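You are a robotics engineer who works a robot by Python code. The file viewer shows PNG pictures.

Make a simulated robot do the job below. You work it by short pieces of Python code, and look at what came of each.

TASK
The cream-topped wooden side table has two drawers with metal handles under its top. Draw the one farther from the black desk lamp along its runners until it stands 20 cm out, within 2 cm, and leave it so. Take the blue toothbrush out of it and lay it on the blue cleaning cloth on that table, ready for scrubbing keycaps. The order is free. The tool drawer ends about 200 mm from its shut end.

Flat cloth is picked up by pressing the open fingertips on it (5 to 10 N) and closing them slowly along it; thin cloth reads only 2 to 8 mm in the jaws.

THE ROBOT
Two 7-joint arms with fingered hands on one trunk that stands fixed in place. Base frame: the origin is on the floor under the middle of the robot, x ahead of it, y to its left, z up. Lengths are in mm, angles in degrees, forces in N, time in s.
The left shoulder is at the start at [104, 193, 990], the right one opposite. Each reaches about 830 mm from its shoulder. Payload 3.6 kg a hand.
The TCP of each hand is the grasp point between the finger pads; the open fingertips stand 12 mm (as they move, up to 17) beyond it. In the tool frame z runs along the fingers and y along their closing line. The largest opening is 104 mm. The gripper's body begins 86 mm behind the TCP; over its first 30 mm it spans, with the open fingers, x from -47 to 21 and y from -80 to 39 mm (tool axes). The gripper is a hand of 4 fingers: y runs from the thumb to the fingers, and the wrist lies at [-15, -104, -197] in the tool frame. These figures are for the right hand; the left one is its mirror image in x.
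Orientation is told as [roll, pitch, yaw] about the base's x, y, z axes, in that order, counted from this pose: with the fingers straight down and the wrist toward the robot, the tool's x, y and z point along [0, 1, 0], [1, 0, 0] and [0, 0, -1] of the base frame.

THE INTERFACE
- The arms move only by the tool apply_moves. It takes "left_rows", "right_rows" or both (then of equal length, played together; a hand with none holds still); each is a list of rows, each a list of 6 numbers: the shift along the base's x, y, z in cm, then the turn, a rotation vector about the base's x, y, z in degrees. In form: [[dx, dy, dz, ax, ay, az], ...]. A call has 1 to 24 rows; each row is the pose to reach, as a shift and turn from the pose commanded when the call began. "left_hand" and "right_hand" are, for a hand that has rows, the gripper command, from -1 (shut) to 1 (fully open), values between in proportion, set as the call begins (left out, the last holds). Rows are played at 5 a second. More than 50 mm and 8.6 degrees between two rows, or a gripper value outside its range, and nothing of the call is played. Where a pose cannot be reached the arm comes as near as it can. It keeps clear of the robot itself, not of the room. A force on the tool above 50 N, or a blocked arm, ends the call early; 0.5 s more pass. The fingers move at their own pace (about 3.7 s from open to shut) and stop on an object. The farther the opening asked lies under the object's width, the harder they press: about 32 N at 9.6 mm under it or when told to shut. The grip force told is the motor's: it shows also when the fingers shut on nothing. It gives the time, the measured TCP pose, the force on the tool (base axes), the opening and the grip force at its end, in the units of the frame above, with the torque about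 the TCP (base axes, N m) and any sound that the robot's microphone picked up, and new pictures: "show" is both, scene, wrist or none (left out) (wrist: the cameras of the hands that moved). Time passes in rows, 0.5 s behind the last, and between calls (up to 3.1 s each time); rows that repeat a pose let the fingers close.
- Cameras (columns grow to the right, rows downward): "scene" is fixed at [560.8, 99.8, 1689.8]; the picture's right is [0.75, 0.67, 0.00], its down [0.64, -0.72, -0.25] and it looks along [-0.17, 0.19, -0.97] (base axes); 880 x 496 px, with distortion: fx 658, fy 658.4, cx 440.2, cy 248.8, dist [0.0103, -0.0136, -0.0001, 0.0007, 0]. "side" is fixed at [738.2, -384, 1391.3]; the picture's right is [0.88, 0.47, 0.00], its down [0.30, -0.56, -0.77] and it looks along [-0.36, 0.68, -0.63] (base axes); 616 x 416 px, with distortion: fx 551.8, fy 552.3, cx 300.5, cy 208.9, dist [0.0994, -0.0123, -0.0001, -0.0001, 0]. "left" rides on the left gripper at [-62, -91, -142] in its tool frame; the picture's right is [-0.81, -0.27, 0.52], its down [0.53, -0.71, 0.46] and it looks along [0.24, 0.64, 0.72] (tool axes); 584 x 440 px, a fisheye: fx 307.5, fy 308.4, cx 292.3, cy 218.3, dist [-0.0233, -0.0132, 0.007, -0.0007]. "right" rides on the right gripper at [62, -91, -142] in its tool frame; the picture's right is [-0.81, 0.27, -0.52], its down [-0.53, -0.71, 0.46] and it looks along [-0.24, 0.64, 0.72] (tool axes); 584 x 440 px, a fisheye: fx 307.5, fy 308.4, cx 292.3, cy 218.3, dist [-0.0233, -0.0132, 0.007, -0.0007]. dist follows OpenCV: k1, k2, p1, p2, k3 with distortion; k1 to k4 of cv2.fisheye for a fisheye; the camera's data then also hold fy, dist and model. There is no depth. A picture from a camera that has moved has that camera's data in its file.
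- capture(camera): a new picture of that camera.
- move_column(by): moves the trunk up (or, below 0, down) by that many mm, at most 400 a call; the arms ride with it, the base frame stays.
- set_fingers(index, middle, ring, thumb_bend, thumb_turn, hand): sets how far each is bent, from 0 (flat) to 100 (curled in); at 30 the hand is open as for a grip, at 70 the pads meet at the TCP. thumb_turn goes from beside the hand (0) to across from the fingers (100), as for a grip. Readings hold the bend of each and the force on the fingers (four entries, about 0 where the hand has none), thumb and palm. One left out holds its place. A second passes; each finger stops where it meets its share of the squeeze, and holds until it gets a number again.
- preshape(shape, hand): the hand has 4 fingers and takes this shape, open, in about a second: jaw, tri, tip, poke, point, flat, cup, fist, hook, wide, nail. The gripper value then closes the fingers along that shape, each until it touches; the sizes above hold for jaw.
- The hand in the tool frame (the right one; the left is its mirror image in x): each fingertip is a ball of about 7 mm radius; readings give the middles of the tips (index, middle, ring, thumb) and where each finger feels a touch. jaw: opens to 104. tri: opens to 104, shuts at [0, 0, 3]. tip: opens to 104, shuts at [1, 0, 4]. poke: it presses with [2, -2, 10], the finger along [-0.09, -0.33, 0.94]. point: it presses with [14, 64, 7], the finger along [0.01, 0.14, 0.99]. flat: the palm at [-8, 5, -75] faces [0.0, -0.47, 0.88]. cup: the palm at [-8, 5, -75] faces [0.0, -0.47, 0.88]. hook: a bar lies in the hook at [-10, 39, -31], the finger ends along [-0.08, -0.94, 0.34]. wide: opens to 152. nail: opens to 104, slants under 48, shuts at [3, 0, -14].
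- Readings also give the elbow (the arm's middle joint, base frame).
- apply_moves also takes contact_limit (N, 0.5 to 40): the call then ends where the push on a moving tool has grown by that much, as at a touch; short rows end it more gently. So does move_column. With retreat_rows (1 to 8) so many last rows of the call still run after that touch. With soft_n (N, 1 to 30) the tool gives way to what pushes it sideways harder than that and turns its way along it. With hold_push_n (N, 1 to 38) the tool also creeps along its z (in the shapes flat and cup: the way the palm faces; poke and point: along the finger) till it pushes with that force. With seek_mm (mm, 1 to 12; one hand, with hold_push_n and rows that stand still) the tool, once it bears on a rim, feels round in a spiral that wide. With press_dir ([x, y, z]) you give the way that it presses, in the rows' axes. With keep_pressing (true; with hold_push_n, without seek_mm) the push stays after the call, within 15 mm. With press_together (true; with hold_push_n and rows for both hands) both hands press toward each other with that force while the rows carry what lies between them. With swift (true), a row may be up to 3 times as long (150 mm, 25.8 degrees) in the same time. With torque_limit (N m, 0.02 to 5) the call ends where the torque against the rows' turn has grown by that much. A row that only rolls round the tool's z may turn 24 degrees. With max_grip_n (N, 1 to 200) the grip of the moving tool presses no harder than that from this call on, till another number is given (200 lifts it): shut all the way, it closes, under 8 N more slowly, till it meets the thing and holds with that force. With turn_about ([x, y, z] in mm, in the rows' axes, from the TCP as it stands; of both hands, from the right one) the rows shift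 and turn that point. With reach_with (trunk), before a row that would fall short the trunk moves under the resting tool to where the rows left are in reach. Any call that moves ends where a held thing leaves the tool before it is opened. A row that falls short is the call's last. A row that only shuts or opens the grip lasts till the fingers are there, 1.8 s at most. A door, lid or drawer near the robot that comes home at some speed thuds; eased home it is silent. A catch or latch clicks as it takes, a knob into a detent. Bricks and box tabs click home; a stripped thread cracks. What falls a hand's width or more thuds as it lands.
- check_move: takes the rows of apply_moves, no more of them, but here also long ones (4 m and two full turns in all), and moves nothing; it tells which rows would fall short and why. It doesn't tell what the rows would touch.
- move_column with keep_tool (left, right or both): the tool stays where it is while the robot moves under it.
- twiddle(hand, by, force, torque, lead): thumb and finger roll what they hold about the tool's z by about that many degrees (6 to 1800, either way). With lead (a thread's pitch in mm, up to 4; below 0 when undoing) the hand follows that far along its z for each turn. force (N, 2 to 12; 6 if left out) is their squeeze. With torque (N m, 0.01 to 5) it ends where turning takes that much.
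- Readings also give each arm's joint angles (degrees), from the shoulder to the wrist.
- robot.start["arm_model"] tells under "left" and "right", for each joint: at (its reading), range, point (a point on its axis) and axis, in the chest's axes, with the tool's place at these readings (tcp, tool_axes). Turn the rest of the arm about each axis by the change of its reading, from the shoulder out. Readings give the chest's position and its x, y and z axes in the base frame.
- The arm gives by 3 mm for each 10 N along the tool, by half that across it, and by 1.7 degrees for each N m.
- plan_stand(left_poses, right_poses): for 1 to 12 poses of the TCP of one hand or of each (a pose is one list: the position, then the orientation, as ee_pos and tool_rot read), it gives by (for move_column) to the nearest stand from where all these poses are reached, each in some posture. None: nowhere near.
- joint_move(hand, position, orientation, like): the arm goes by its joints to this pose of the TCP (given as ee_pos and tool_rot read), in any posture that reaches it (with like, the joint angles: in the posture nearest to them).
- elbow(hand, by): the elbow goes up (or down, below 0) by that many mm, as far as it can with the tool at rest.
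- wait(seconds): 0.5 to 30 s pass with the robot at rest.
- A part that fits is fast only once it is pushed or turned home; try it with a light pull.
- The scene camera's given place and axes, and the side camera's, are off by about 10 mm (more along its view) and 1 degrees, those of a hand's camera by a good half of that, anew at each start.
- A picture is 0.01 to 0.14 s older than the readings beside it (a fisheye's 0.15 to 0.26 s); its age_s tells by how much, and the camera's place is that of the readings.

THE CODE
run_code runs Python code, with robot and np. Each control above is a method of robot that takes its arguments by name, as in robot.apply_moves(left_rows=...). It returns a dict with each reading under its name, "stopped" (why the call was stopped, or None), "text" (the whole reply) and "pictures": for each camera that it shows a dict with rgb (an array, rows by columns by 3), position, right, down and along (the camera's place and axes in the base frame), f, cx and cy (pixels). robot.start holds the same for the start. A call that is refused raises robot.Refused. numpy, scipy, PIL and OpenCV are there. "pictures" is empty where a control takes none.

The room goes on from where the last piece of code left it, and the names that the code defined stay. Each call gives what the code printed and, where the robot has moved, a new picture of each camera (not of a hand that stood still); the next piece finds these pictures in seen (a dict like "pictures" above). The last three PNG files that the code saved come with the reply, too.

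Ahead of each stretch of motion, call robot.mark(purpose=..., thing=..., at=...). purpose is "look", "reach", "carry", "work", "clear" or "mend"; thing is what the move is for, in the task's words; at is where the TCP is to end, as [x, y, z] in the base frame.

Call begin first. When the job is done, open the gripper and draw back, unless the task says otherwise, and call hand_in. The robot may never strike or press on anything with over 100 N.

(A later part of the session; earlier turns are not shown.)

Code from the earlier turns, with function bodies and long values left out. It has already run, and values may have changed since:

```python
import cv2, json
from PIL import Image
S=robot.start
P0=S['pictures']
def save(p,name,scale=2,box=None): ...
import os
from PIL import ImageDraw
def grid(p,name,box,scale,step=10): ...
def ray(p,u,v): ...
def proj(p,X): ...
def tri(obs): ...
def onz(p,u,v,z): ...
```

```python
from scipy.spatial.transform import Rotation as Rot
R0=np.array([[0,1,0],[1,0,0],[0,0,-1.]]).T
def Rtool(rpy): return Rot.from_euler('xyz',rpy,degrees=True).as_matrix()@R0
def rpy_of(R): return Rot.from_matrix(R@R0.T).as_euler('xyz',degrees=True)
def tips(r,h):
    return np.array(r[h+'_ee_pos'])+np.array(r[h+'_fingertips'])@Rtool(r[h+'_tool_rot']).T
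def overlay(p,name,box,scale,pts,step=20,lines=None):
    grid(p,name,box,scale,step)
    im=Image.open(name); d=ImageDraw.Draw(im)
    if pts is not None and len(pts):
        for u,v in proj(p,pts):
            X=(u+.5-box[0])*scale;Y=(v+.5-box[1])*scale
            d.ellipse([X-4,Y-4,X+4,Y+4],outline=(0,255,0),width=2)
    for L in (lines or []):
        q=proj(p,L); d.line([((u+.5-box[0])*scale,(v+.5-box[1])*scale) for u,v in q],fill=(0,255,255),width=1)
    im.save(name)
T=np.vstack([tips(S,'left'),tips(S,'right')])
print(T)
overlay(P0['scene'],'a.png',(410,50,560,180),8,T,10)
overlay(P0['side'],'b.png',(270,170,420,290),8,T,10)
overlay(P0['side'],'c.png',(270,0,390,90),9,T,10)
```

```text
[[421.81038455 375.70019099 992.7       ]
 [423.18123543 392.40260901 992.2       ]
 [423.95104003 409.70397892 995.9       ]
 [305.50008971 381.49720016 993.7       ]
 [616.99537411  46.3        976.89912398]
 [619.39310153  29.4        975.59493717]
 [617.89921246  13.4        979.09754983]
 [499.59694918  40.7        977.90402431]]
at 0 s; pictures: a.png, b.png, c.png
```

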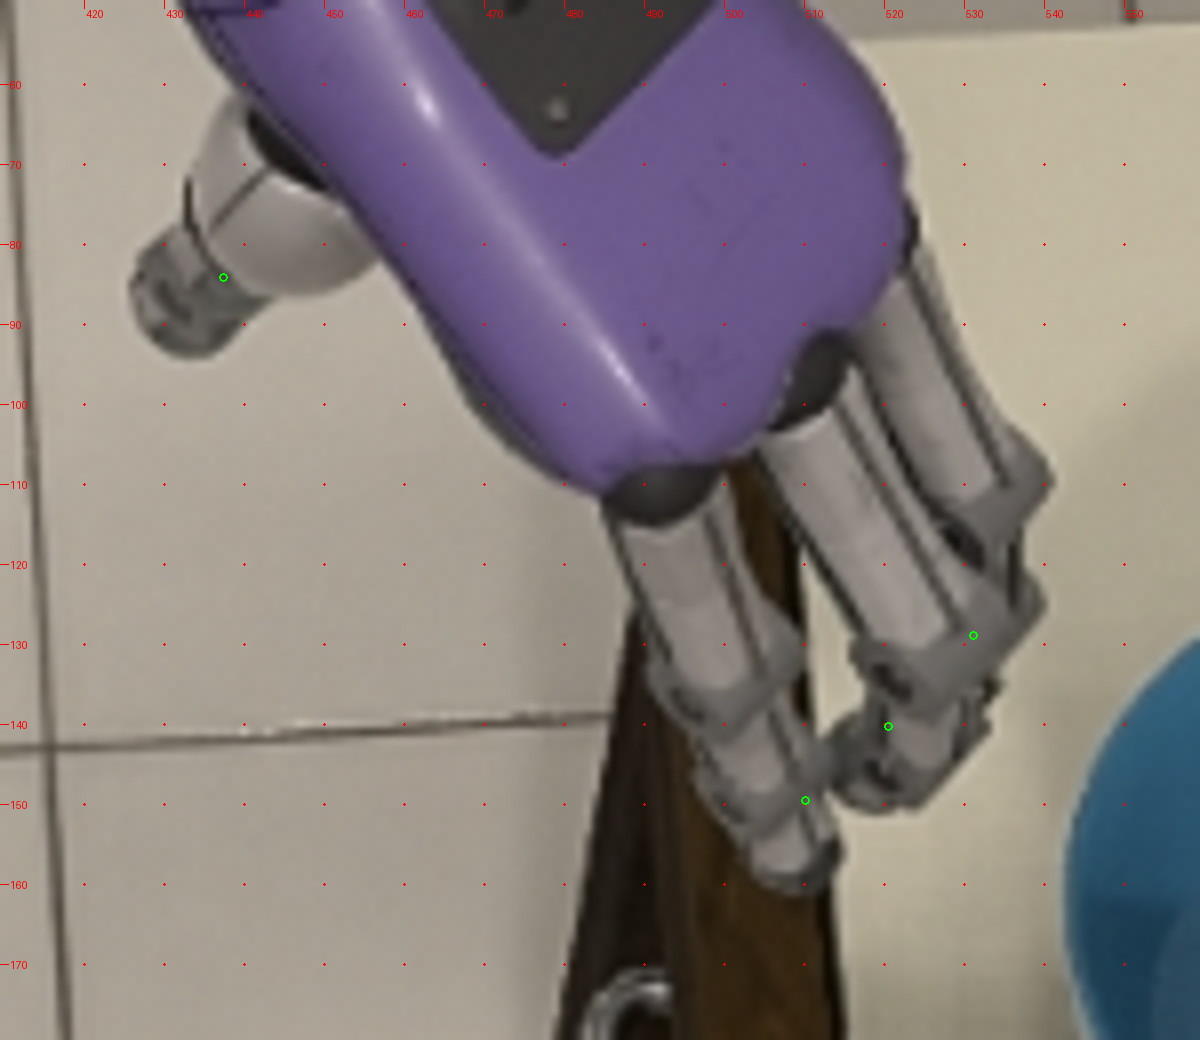

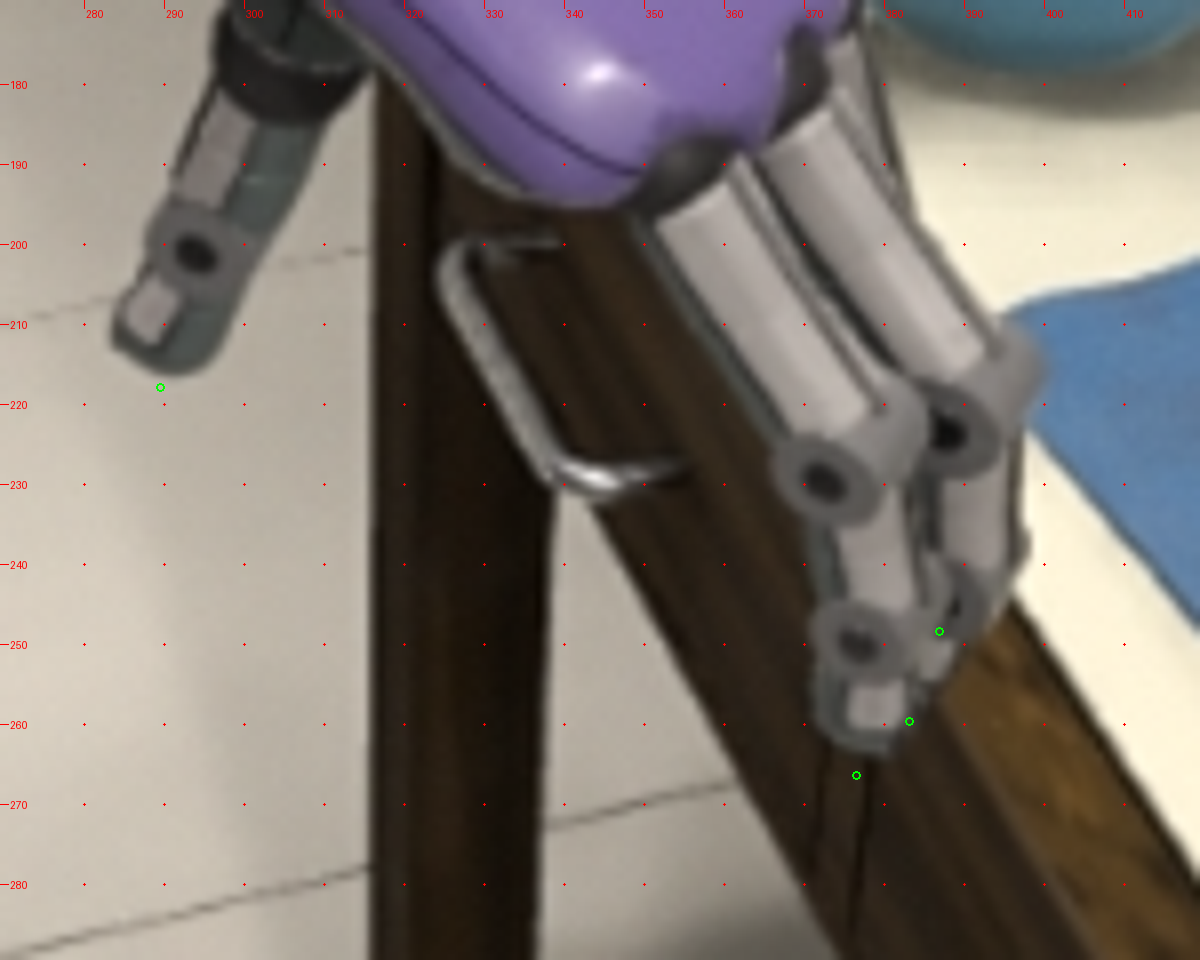

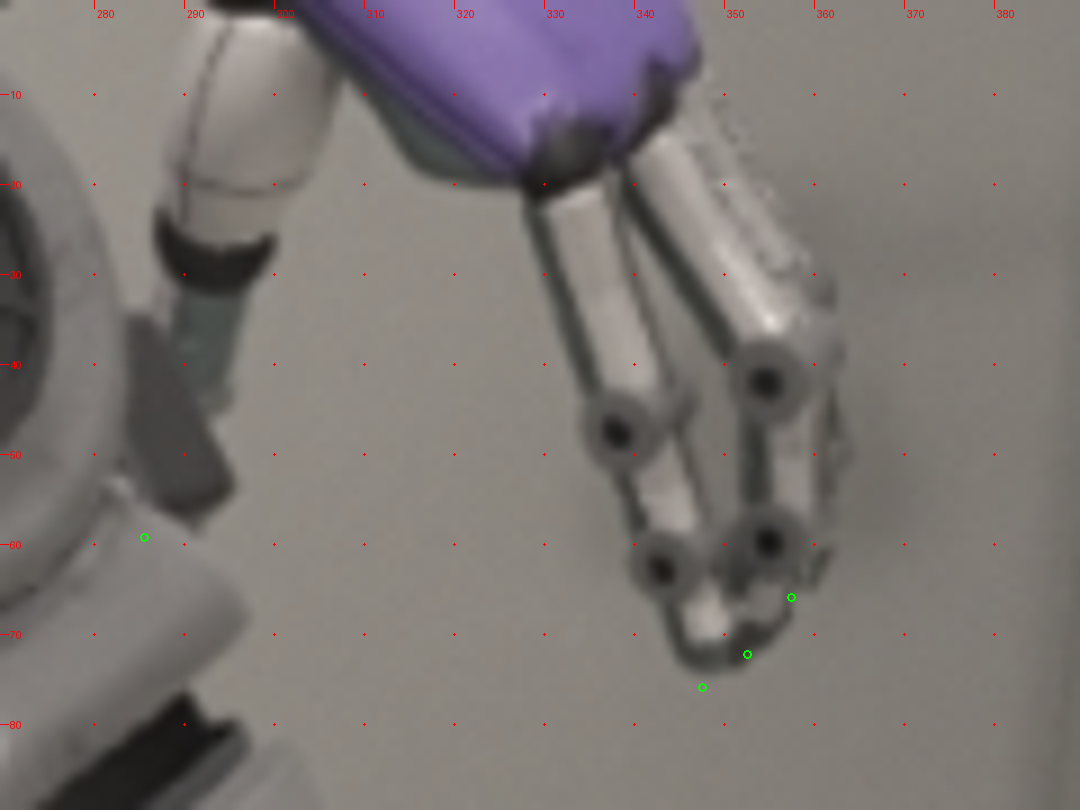

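```python
overlay(P0['right'],'a.png',(220,150,400,420),5,T[4:],10)
overlay(P0['left'],'b.png',(190,170,420,440),5,T[:4],10)
save(P0['left'],'c.png',2.5)
print(proj(P0['right'],T[4:]),proj(P0['left'],T[:4]))
```

```text
[[309.63036058 204.2912469 ]
 [328.07303726 215.72609414]
 [347.54912648 226.78160193]
 [261.97526165 372.47060315]] [[275.45362914 205.21438986]
 [256.71714538 217.0426699 ]
 [235.01485044 226.72597251]
 [322.64260358 372.90390558]]
at 0 s; pictures: a.png, b.png, c.png
```

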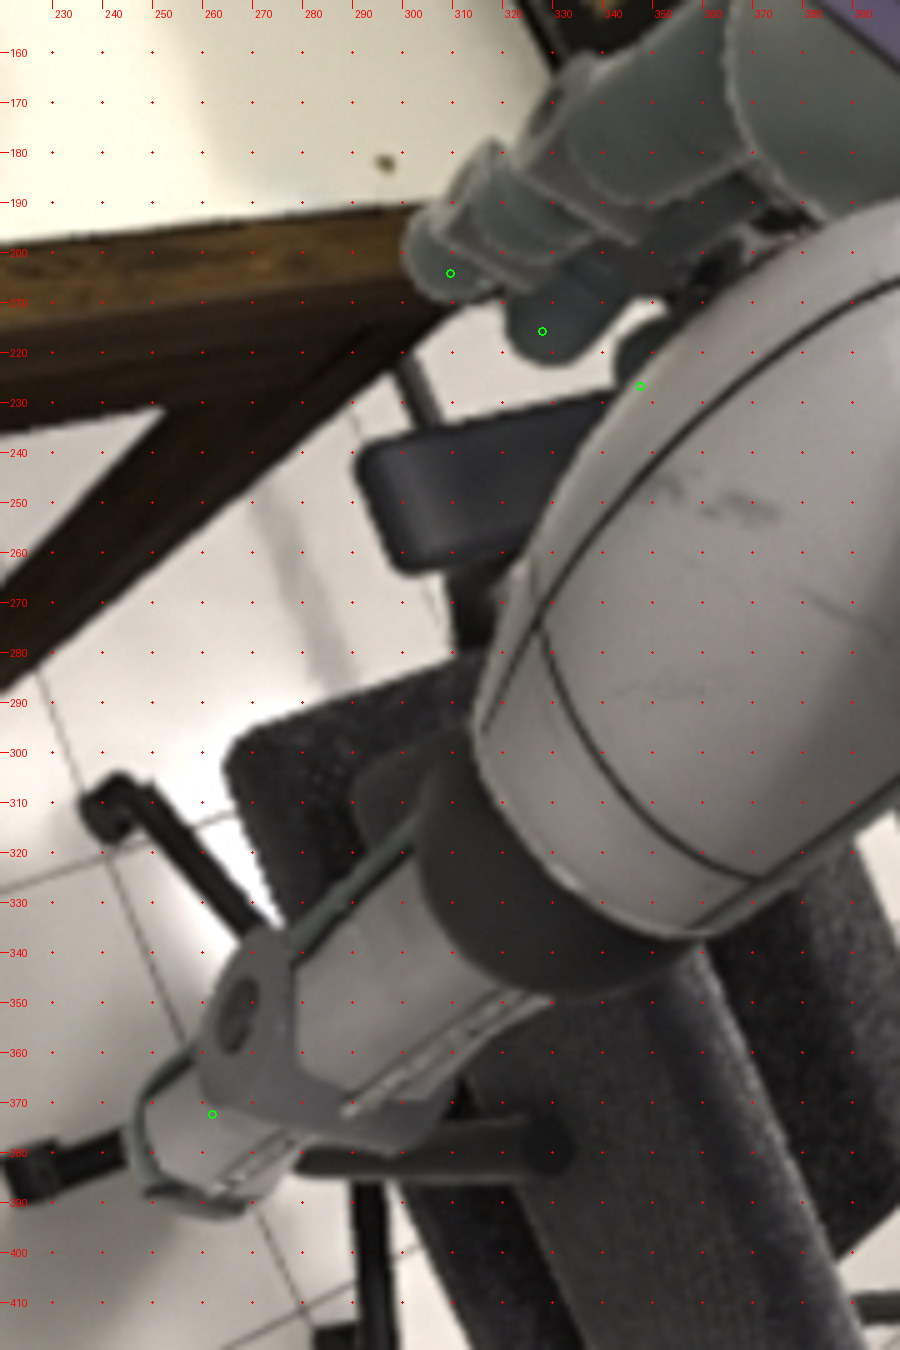

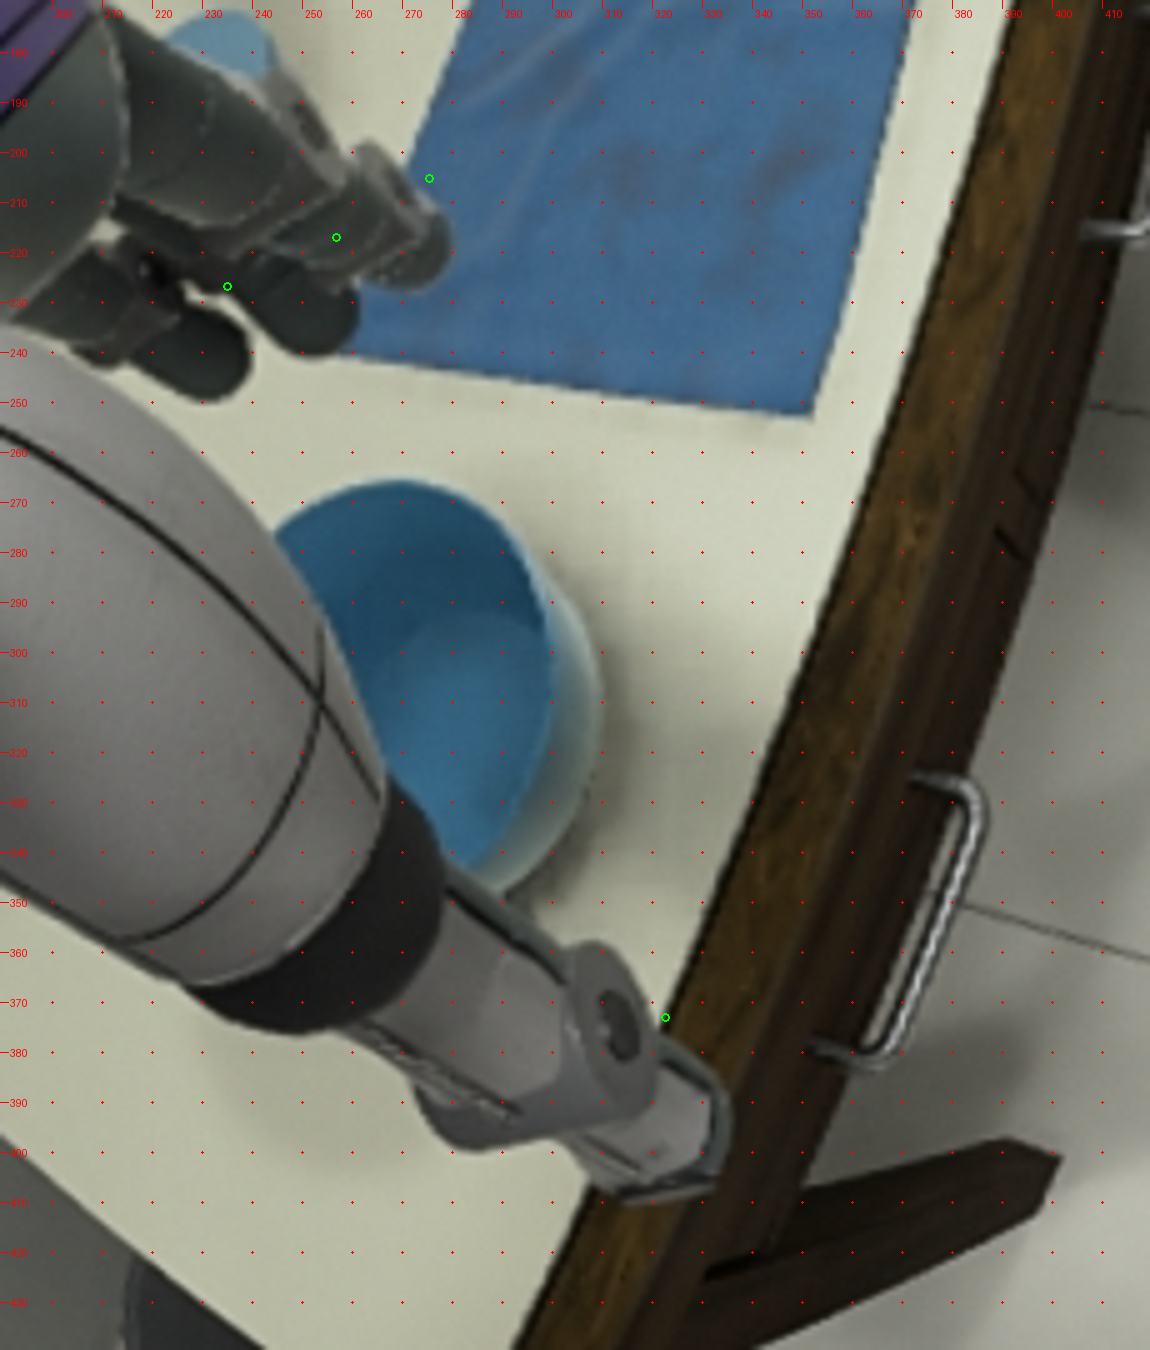

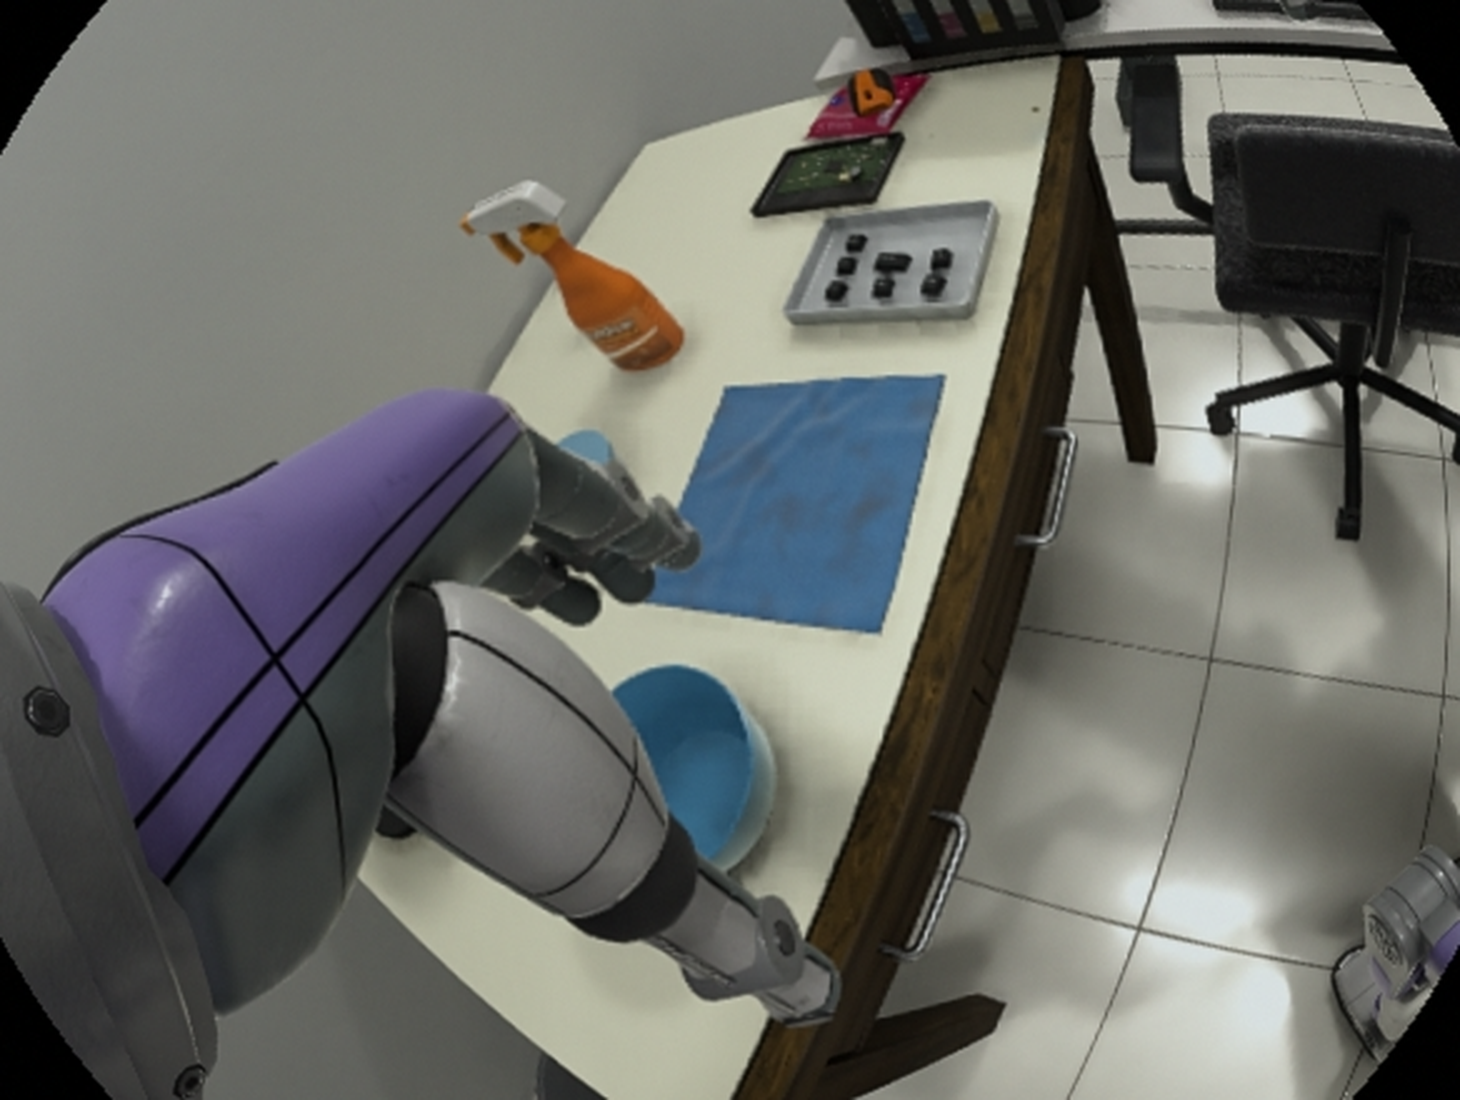

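```python
fl={'scene':[(424.3,285.8),(415.7,143),(434.3,447.8),(269.3,151.3)],
'side':[(254.5,292.9),(231,218.5),(289,397),(123,239.8)],
'left':[(484.1,263.3),(455.7,371.3),(494.5,173),(578,278)],
'right':[(144.1,350.1),(41.7,372.1),(240.7,320.7)]}
for c,L in fl.items():
    for u,v in L: print(c,u,v,onz(P0[c],u,v,0).round())
```

```text
scene 424.3 285.8 [303. 326.   0.]
scene 415.7 143 [ 16. 609.  -0.]
scene 434.3 447.8 [593.  42.   0.]
scene 269.3 151.3 [-269.  322.    0.]
side 254.5 292.9 [ 17. 651.   0.]
side 231 218.5 [-264.  936.    0.]
side 289 397 [304. 370.   0.]
side 123 239.8 [-548.  650.    0.]
left 484.1 263.3 [580.  68.   0.]
left 455.7 371.3 [290. 349.   0.]
left 494.5 173 [ 871. -213.    0.]
left 578 278 [ 296. -224.    0.]
right 144.1 350.1 [582.  57.   0.]
right 41.7 372.1 [296. 346.   0.]
right 240.7 320.7 [ 867. -227.    0.]
at 0 s; pictures: none, as the robot has not moved
```

```python
from scipy.optimize import least_squares
def corr(p,x):
    # x: 3 shift, 3 rot in camera axes
    q=dict(p); C=np.array([p['right'],p['down'],p['along']],float).T
    u,s,vt=np.linalg.svd(C); C=u@vt
    q['position']=np.array(p['position'])+C@x[:3]
    C2=C@Rot.from_rotvec(np.radians(x[3:6])).as_matrix()
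    q['right'],q['down'],q['along']=C2[:,0],C2[:,1],C2[:,2]
    return q
OBS={
'A':{'scene':(539.7,261.5),'left':(351.8,253.0)},
'B':{'scene':(670.1,245.3),'side':(480.7,185.7)},
'C':{'scene':(701.7,378.9),'side':(553.5,252.1),'right':(91.3,94.6),'left':(289.5,154.2)},
'D':{'scene':(562.7,396.5),'side':(448.1,284.3),'right':(101.9,189.0),'left':(377.7,149.5)},
'k1':{'scene':(592.1,459.5),'side':(496.3,318.3),'right':(154.2,164.0),'left':(373.0,113.5)},
'k2':{'scene':(624.7,457.1),'side':(523.7,311.3),'right':(150.0,141.3),'left':(352.8,114.5)},
'k3':{'scene':(657.5,454.9),'side':(550.3,304.3),'right':(146.6,121.1),'left':(334,115.8)},
'k4':{'scene':(594.7,482.5),'side':(508.7,334.5),'right':(172.6,163.0),'left':(376.2,103.2)},
'k5':{'scene':(627.7,480.3),'side':(536.5,327.3),'right':(167.3,140.8),'left':(356.5,104.3)},
'k6':{'scene':(660.9,478.1),'side':(563.9,319.9),'right':(163.1,121.0),'left':(338.2,105.7)},
'k7':{'side':(578.5,336.3),'right':(179.5,120.6),'left':(342,96.7)},
'spot':{'right':(296.7,182.2),'left':(413.7,43.3)},
'H1':{'side':(399.5,303.5),'left':(406.2,215.7)},
'H2':{'side':(426.5,347.3),'left':(417.5,172)},
'G1':{'side':(339.5,200),'left':(352,379)},
'G2':{'side':(355.5,227.7),'left':(372,324.5)},
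'f1':{'scene':(424.3,285.8),'side':(289,397),'left':(455.7,371.3),'right':(41.7,372.1)},
'f2':{'scene':(415.7,143),'side':(254.5,292.9)},
'f3':{'scene':(434.3,447.8),'left':(484.1,263.3),'right':(144.1,350.1)},
'f4':{'left':(494.5,173),'right':(240.7,320.7)},
}
KN=[('side',T[7],(290.5,209.5),1.5),('side',T[6],(377.5,257.5),1.5),('side',T[0],(348.5,69.3),1.5),
('scene',T[0],(508.5,155),1.5),('scene',T[3],(433.5,88),1.5),
('right',T[4],(309.8,201),1.5),('right',T[5],(330,213.3),1.5),('right',T[6],(351.5,222.5),2),('right',T[7],(261,377),4),
('left',T[0],(270.8,218),1.5),('left',T[1],(252.3,231.5),1.5),('left',T[2],(230.8,240.5),1.5),('left',T[3],(319,394),4)]
cams=['scene','side','left','right']; names=list(OBS)
X0=np.array([tri([(P0[c],*uv) for c,uv in OBS[n].items()])[0] for n in names])
def resf(x):
    cs={c:corr(P0[c],x[6*i:6*i+6]) for i,c in enumerate(cams)}
    X=x[25:].reshape(-1,3); zt=x[24]; r=[]
    for i,c in enumerate(cams):
        s=[10,10,15,1,1,1] if i<2 else [6,6,6,.7,.7,.7]
        r+=list(x[6*i:6*i+6]/s)
    for n,P in zip(names,X):
        for c,uv in OBS[n].items(): r+=list((proj(cs[c],P)[0]-uv)/(0.6 if n[0] not in 'HG' else 1))
        if n[0]=='f': r.append(P[2]/1.)
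        if n in 'ABCD': r.append((P[2]-zt)/1.)
        if n=='spot': r.append((P[2]-zt+2)/1.5)
    for c,P,uv,s in KN: r+=list((proj(cs[c],P)[0]-uv)/s)
    return np.array(r)
sol=least_squares(resf,np.r_[np.zeros(24),750,X0.ravel()])
x=sol.x; print(sol.cost,len(sol.fun))
CX={c:x[6*i:6*i+6] for i,c in enumerate(cams)}
for c in cams: print(c,CX[c].round(2))
print('zt',x[24])
PT=dict(zip(names,x[25:].reshape(-1,3)))
cov=np.linalg.inv(sol.jac.T@sol.jac); sd=np.sqrt(np.diag(cov))
for i,n in enumerate(names): print(n,PT[n].round(1),sd[25+3*i:28+3*i].round(1))
Q0={c:corr(P0[c],CX[c]) for c in cams}
for c,P,uv,s in KN: print(c,(proj(Q0[c],P)[0]-uv).round(1))
```

```text
14.254660984793977 179
scene [-1.2  -0.17 11.03  0.51  0.35  0.14]
side [ 4.39  5.01 -7.08 -0.3  -0.54  0.44]
left [ 1.1  -7.2   6.7   0.47  0.41  0.7 ]
right [ 0.34  2.41  6.92  0.16 -0.19  0.14]
zt 734.8017363888862
A [516.  378.6 735. ] [1.5 1.3 1.9]
B [645.  526.7 734.8] [2.  2.1 2. ]
C [794.6 397.5 735.3] [2.1 1.9 2. ]
D [663.2 248.9 734.3] [1.6 1.4 1.7]
k1 [744.4 209.4 740.7] [1.8 1.5 1.9]
k2 [776.  241.1 741. ] [1.9 1.6 2. ]
k3 [807.5 272.8 741.4] [2.  1.7 2.2]
k4 [765.7 188.3 740.4] [1.8 1.6 1.9]
k5 [797.3 220.  740.6] [1.9 1.7 2.1]
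k6 [828.8 251.6 741.1] [2.  1.8 2.2]
k7 [850.2 230.5 741.1] [2.1 1.9 2.3]
spot [893.9  -9.  732.4] [3.6 2.5 2.3]
H1 [585.6 269.7 623.3] [2.4 2.2 2.8]
H2 [656.3 198.7 625.6] [2.3 2.3 2.8]
G1 [364. 492. 621.] [2.7 2.9 4.1]
G2 [435.4 419.7 625.4] [2.5 2.4 3.4]
f1 [2.998e+02 3.460e+02 1.000e-01] [4.9 3.8 1. ]
f2 [ 1.330e+01  6.282e+02 -1.000e-01] [5.9 4.5 1. ]
f3 [ 5.858e+02  6.040e+01 -1.000e-01] [4.8 4.  1. ]
f4 [ 868.9 -222.9    0. ] [5.6 5.2 1. ]
side [0.7 1.2]
side [-0.4  0. ]
side [0.2 0.9]
scene [-0.6 -0.9]
scene [0.5 0.1]
right [0.9 0. ]
right [-0.3 -0.4]
right [-1.6  1.8]
right [ 0.1 -1.3]
left [0.2 0.3]
left [-0.3 -1. ]
left [-0.9 -0. ]
left [ 2.3 -0.6]
at 0 s; pictures: none, as the robot has not moved
```

```python
# cream edge
E=[onz(Q0['scene'],u,v,733) for u,v in [(521,230),(531.2,340),(541.6,439.5),(547,495)]]+[onz(Q0['side'],u,v,733) for u,v in [(420,280),(469.5,355),(509,415)]]+[onz(Q0['right'],u,v,733) for u,v in [(0,228),(120,210),(239.5,196)]]+[onz(Q0['left'],u,v,733) for u,v in [(416.5,60),(358,279),(292,439)]]
E=np.array(E); c=E.mean(0); u,s,vt=np.linalg.svd(E-c); t=vt[0]*np.sign(vt[0][0]); print(t,np.degrees(np.arctan2(t[1],t[0])))
n=np.array([-t[1],t[0],0]); print((E@n).round(1))
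d=PT['H2']-PT['G1']; print(np.degrees(np.arctan2(d[1],d[0])))
def tn(P): P=np.array(P); return np.stack([P@t,P@n,P[...,2]],-1)
def W(a,b,z): return a*t+b*n+np.array([0,0,z])
for k in ['A','B','C','D','H1','H2','G1','G2']: print(k,tn(PT[k]).round(1))
# bar as a line along t
def linefit(obs):
    A=[];b=[]
    for p,u,v in obs:
        o,d=ray(p,u,v); o=tn(o); d=tn(d); m=np.array([d[2],-d[1]]); m/=np.linalg.norm(m); A.append(m); b.append(m@o[1:])
    A=np.array(A);b=np.array(b); s=np.linalg.lstsq(A,b,rcond=None)[0]
    return s,(A@s-b).round(1)
print('bar',linefit([(Q0['scene'],501.7,370),(Q0['scene'],505.1,410),(Q0['side'],389.3,320),(Q0['side'],400.7,340),(Q0['right'],85,267),(Q0['right'],112,261.5),(Q0['left'],427,182),(Q0['left'],421.3,207)]))
print('top edge',linefit([(Q0['scene'],513,350),(Q0['scene'],520.5,430),(Q0['side'],420,310),(Q0['side'],460,374),(Q0['right'],40,241),(Q0['right'],160,223.5),(Q0['left'],402,190),(Q0['left'],387,245)]))
print('lower edge',linefit([(Q0['side'],412,357),(Q0['side'],444,414),(Q0['right'],30,272),(Q0['right'],150,251),(Q0['left'],408,246),(Q0['left'],397.5,279)]))
print('sil scene',[ (tn(onz(Q0['scene'],509,350,z))).round(1) for z in (730,700,660,620,580)])
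print(tn(Q0['scene']['position']),tn(Q0['side']['position']))
print('R hand',tn(S['right_ee_pos']),'L hand',tn(S['left_ee_pos']))
print('R sh',tn([104,-193,990]),'L sh',tn([104,193,990]))
def bright(p,g=0.5):
    return (255*(p['rgb']/255.)**g).astype(np.uint8)
grid(bright(P0['side']),'a.png',(300,170,520,416),5,10)
grid(bright(P0['right']),'b.png',(0,190,240,300),6,10)
grid(bright(P0['left']),'c.png',(330,100,470,330),6,10)
```

```text
[ 7.05606319e-01 -7.08604066e-01 -4.52644042e-17] -45.12145154713167
[609.9 609.4 610.5 610.5 607.9 609.1 609.4 609.  609.2 609.3 611.  610.1
 610.3]
-45.098148828362966
A [ 95.8 632.8 735. ]
B [ 81.9 828.7 734.8]
C [279.  843.5 735.3]
D [291.5 645.5 734.3]
H1 [222.1 605.2 623.3]
H2 [322.3 605.2 625.6]
G1 [-91.8 605.1 621. ]
G2 [  9.8 604.6 625.4]
bar (array([575.43699679, 624.40471832]), array([-0.8, -0.8, -2.1, -1.3, -0. ,  1.2,  1.6,  2.2]))
top edge (array([582.95365658, 729.64268706]), array([-0.5,  0. , -1.1, -0.2,  0.3, -0.7,  1.3,  0.9]))
lower edge (array([608.963724  , 550.89794752]), array([-0.7,  0.3,  0.1,  0.9, -1.2,  0.7]))
sil scene [array([222.1, 576.6, 730. ]), array([218.9, 580.1, 700. ]), array([214.7, 584.7, 660. ]), array([210.5, 589.4, 620. ]), array([206.3, 594. , 580. ])]
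[ 321.97669708  466.76582853 1679.17444391] [ 802.53723967  253.79692612 1391.91869337]
R hand [366.01830953 424.68732862 979.6       ] L hand [-13.28036924 527.47469304 995.9       ]
R sh [210.14364197 -62.48719659 990.        ] L sh [-63.37752769 209.87684242 990.        ]
at 0 s; pictures: a.png, b.png, c.png
```

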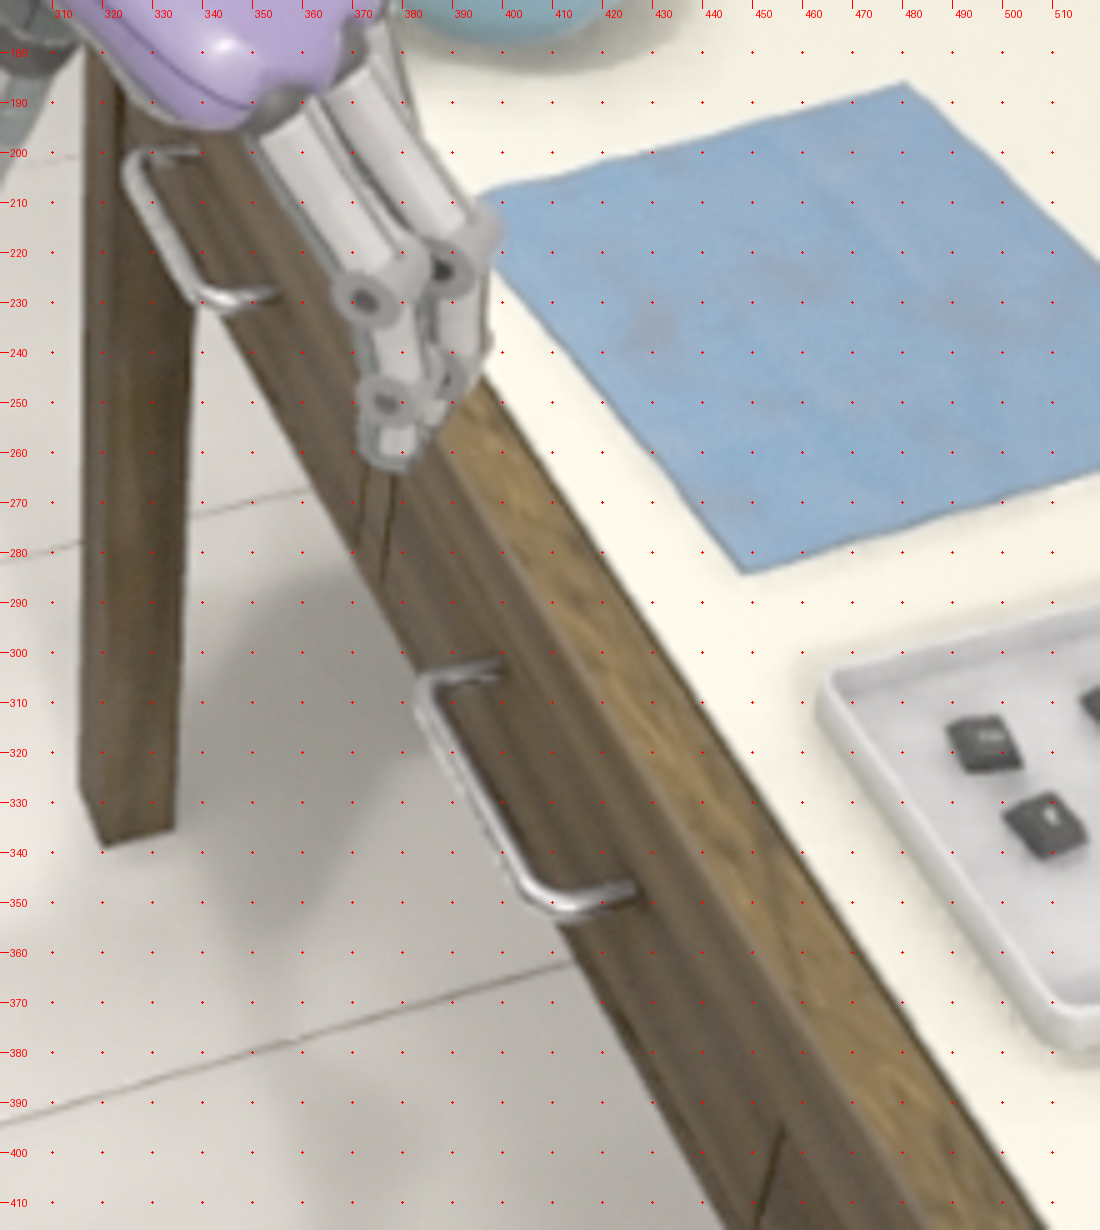

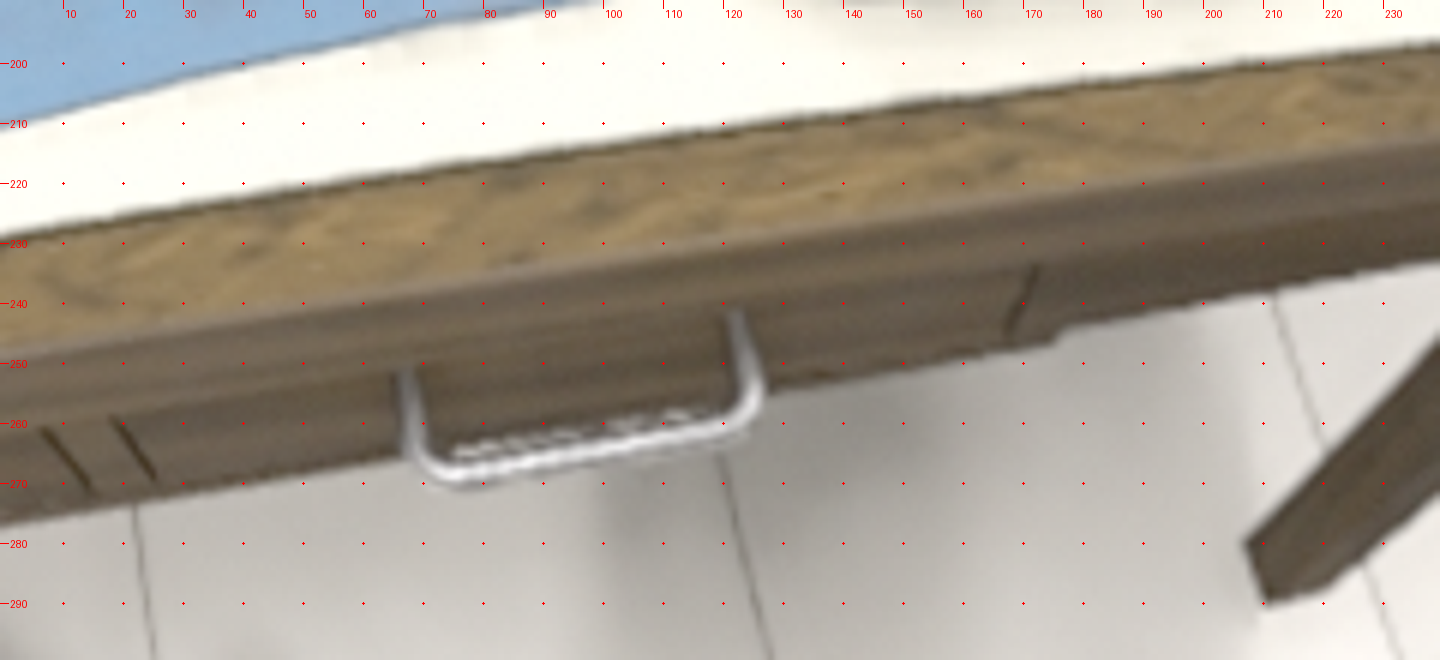

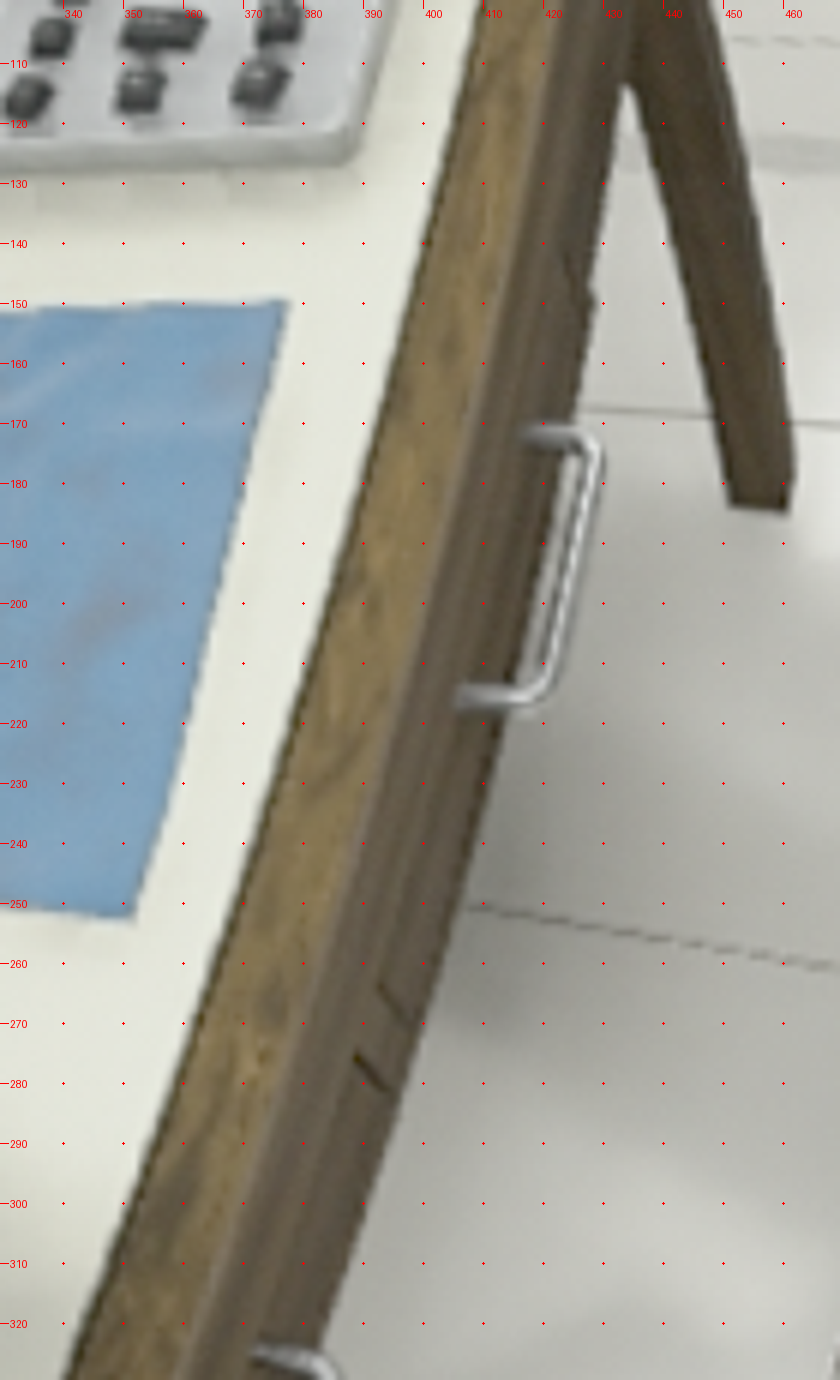

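```python
def onn(p,u,v,nn):
    o,d=ray(p,u,v); s=(nn-o@n)/(d@n); return tn(o+s*d)
for c,u,v in [('right',18,259),('right',172,233.5),('side',456,395),('left',392.5,263.5),('left',388.7,275),('scene',509,350)]:
    print(c,onn(Q0[c],u,v,582).round(1),onn(Q0[c],u,v,606).round(1))
print(linefit([(Q0[c],u,v) for c,u,v in [('right',18,259),('right',172,233.5),('side',456,395),('left',392.5,263.5),('left',388.7,275),('scene',509,350)]]))
for c,u,v in [('right',25.5,269.5),('right',167.5,246.5),('side',376,287),('left',397.5,270)]:
    print('gap low',c,onn(Q0[c],u,v,606).round(1))
def ontoolx(p,u,v,r,h,xx):
    o,d=ray(p,u,v); R=Rtool(r[h+'_tool_rot']); o=R.T@(o-np.array(r[h+'_ee_pos'])); d=R.T@d
    return (o+d*(xx-o[0])/d[0]).round(1)
print('ring PIP',ontoolx(Q0['side'],372.3,229.7,S,'right',-40),'DIP',ontoolx(Q0['side'],376.7,250,S,'right',-37),'MCP',ontoolx(Q0['side'],350,188,S,'right',-37))
print('mid PIP',ontoolx(Q0['side'],387.8,223.5,S,'right',-19),'DIP',ontoolx(Q0['side'],388.5,245,S,'right',-19))
print('L idx PIP',ontoolx(Q0['side'],338,47.5,S,'left',-19),'DIP',ontoolx(Q0['side'],343,62.7,S,'left',-16),'mid PIP',ontoolx(Q0['side'],354.5,42,S,'left',3),ontoolx(Q0['side'],355,59.7,S,'left',3))
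YAW=np.degrees(np.arctan2(n[1],n[0])); print(YAW)
BAR=W(272,575.4,624.4)
def row(p0,Ra,p1,Rb): return list((np.array(p1)-np.array(p0))/10)+list(Rot.from_matrix(Rb@Ra.T).as_rotvec(degrees=True))
pc=np.array(S['right_ee_pos']); Rc=Rtool(S['right_tool_rot'])
for a in (10,20,30):
    R=Rtool([0,-(90-a),YAW])
    rows=[row(pc,Rc,W(265,480,660),R),row(pc,Rc,BAR,R),row(pc,Rc,BAR-200*n,R),row(pc,Rc,BAR-240*n,R)]
    print(a,robot.check_move(right_rows=rows)['text'])
```

```text
right [143.8 582.  685.6] [127.7 606.  627.4]
right [395.3 582.  687.6] [413.4 606.  629.6]
side [443.1 582.  686.1] [416.8 606.  634.5]
left [106.  582.  687.6] [125.8 606.  619.5]
left [ 86.3 582.  688.9] [103.1 606.  620.9]
scene [217.2 582.  683.6] [195.4 606.  476.3]
(array([581.79478629, 687.47063762]), array([-0.5,  0.2, -0.4,  0.2,  0.7, -0.2]))
gap low right [127.6 606.  575.5]
gap low right [416.  606.  569.3]
gap low side [126.5 606.  566.4]
gap low left [126.4 606.  579.7]
ring PIP [-40.   54.9 -47.8] DIP [-37.   60.6 -20.1] MCP [-37.   27.6 -88. ]
mid PIP [-19.   63.5 -43. ] DIP [-19.   66.9 -14.7]
L idx PIP [-19.   43.  -36.8] DIP [-16.   51.2 -12.4] mid PIP [  3.   60.9 -40.3] [  3.   63.5 -12. ]
44.87854845286833
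10 right hand would fall short: row 1, 2, 3, 4 (row 1: joint 5 at its end (1 is at the shoulder); short by 192.0 mm and 51.0 degrees; another posture of the arm reaches the last pose; with reach_with the robot looks for a place from which the rows are in reach)
right fingertips at the last pose, as now bent (base frame): [[435.0, 56.0, 681.0], [448.0, 45.0, 682.0], [457.0, 30.0, 683.0], [424.0, 37.0, 566.0]]
20 right hand would fall short: row 1, 2, 3, 4 (row 1: joint 5 at its end (1 is at the shoulder); short by 180.0 mm and 43.0 degrees; another posture of the arm reaches the last pose; with reach_with the robot looks for a place from which the rows are in reach)
right fingertips at the last pose, as now bent (base frame): [[442.0, 63.0, 678.0], [455.0, 52.0, 679.0], [464.0, 37.0, 680.0], [417.0, 30.0, 569.0]]
30 right hand would fall short: row 1, 2, 3, 4 (row 1: joint 5 at its end (1 is at the shoulder); short by 167.0 mm and 36.0 degrees; another posture of the arm reaches the last pose; with reach_with the robot looks for a place from which the rows are in reach)
right fingertips at the last pose, as now bent (base frame): [[448.0, 70.0, 674.0], [461.0, 58.0, 674.0], [471.0, 44.0, 676.0], [410.0, 24.0, 573.0]]
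at 0 s; pictures: scene, side
```

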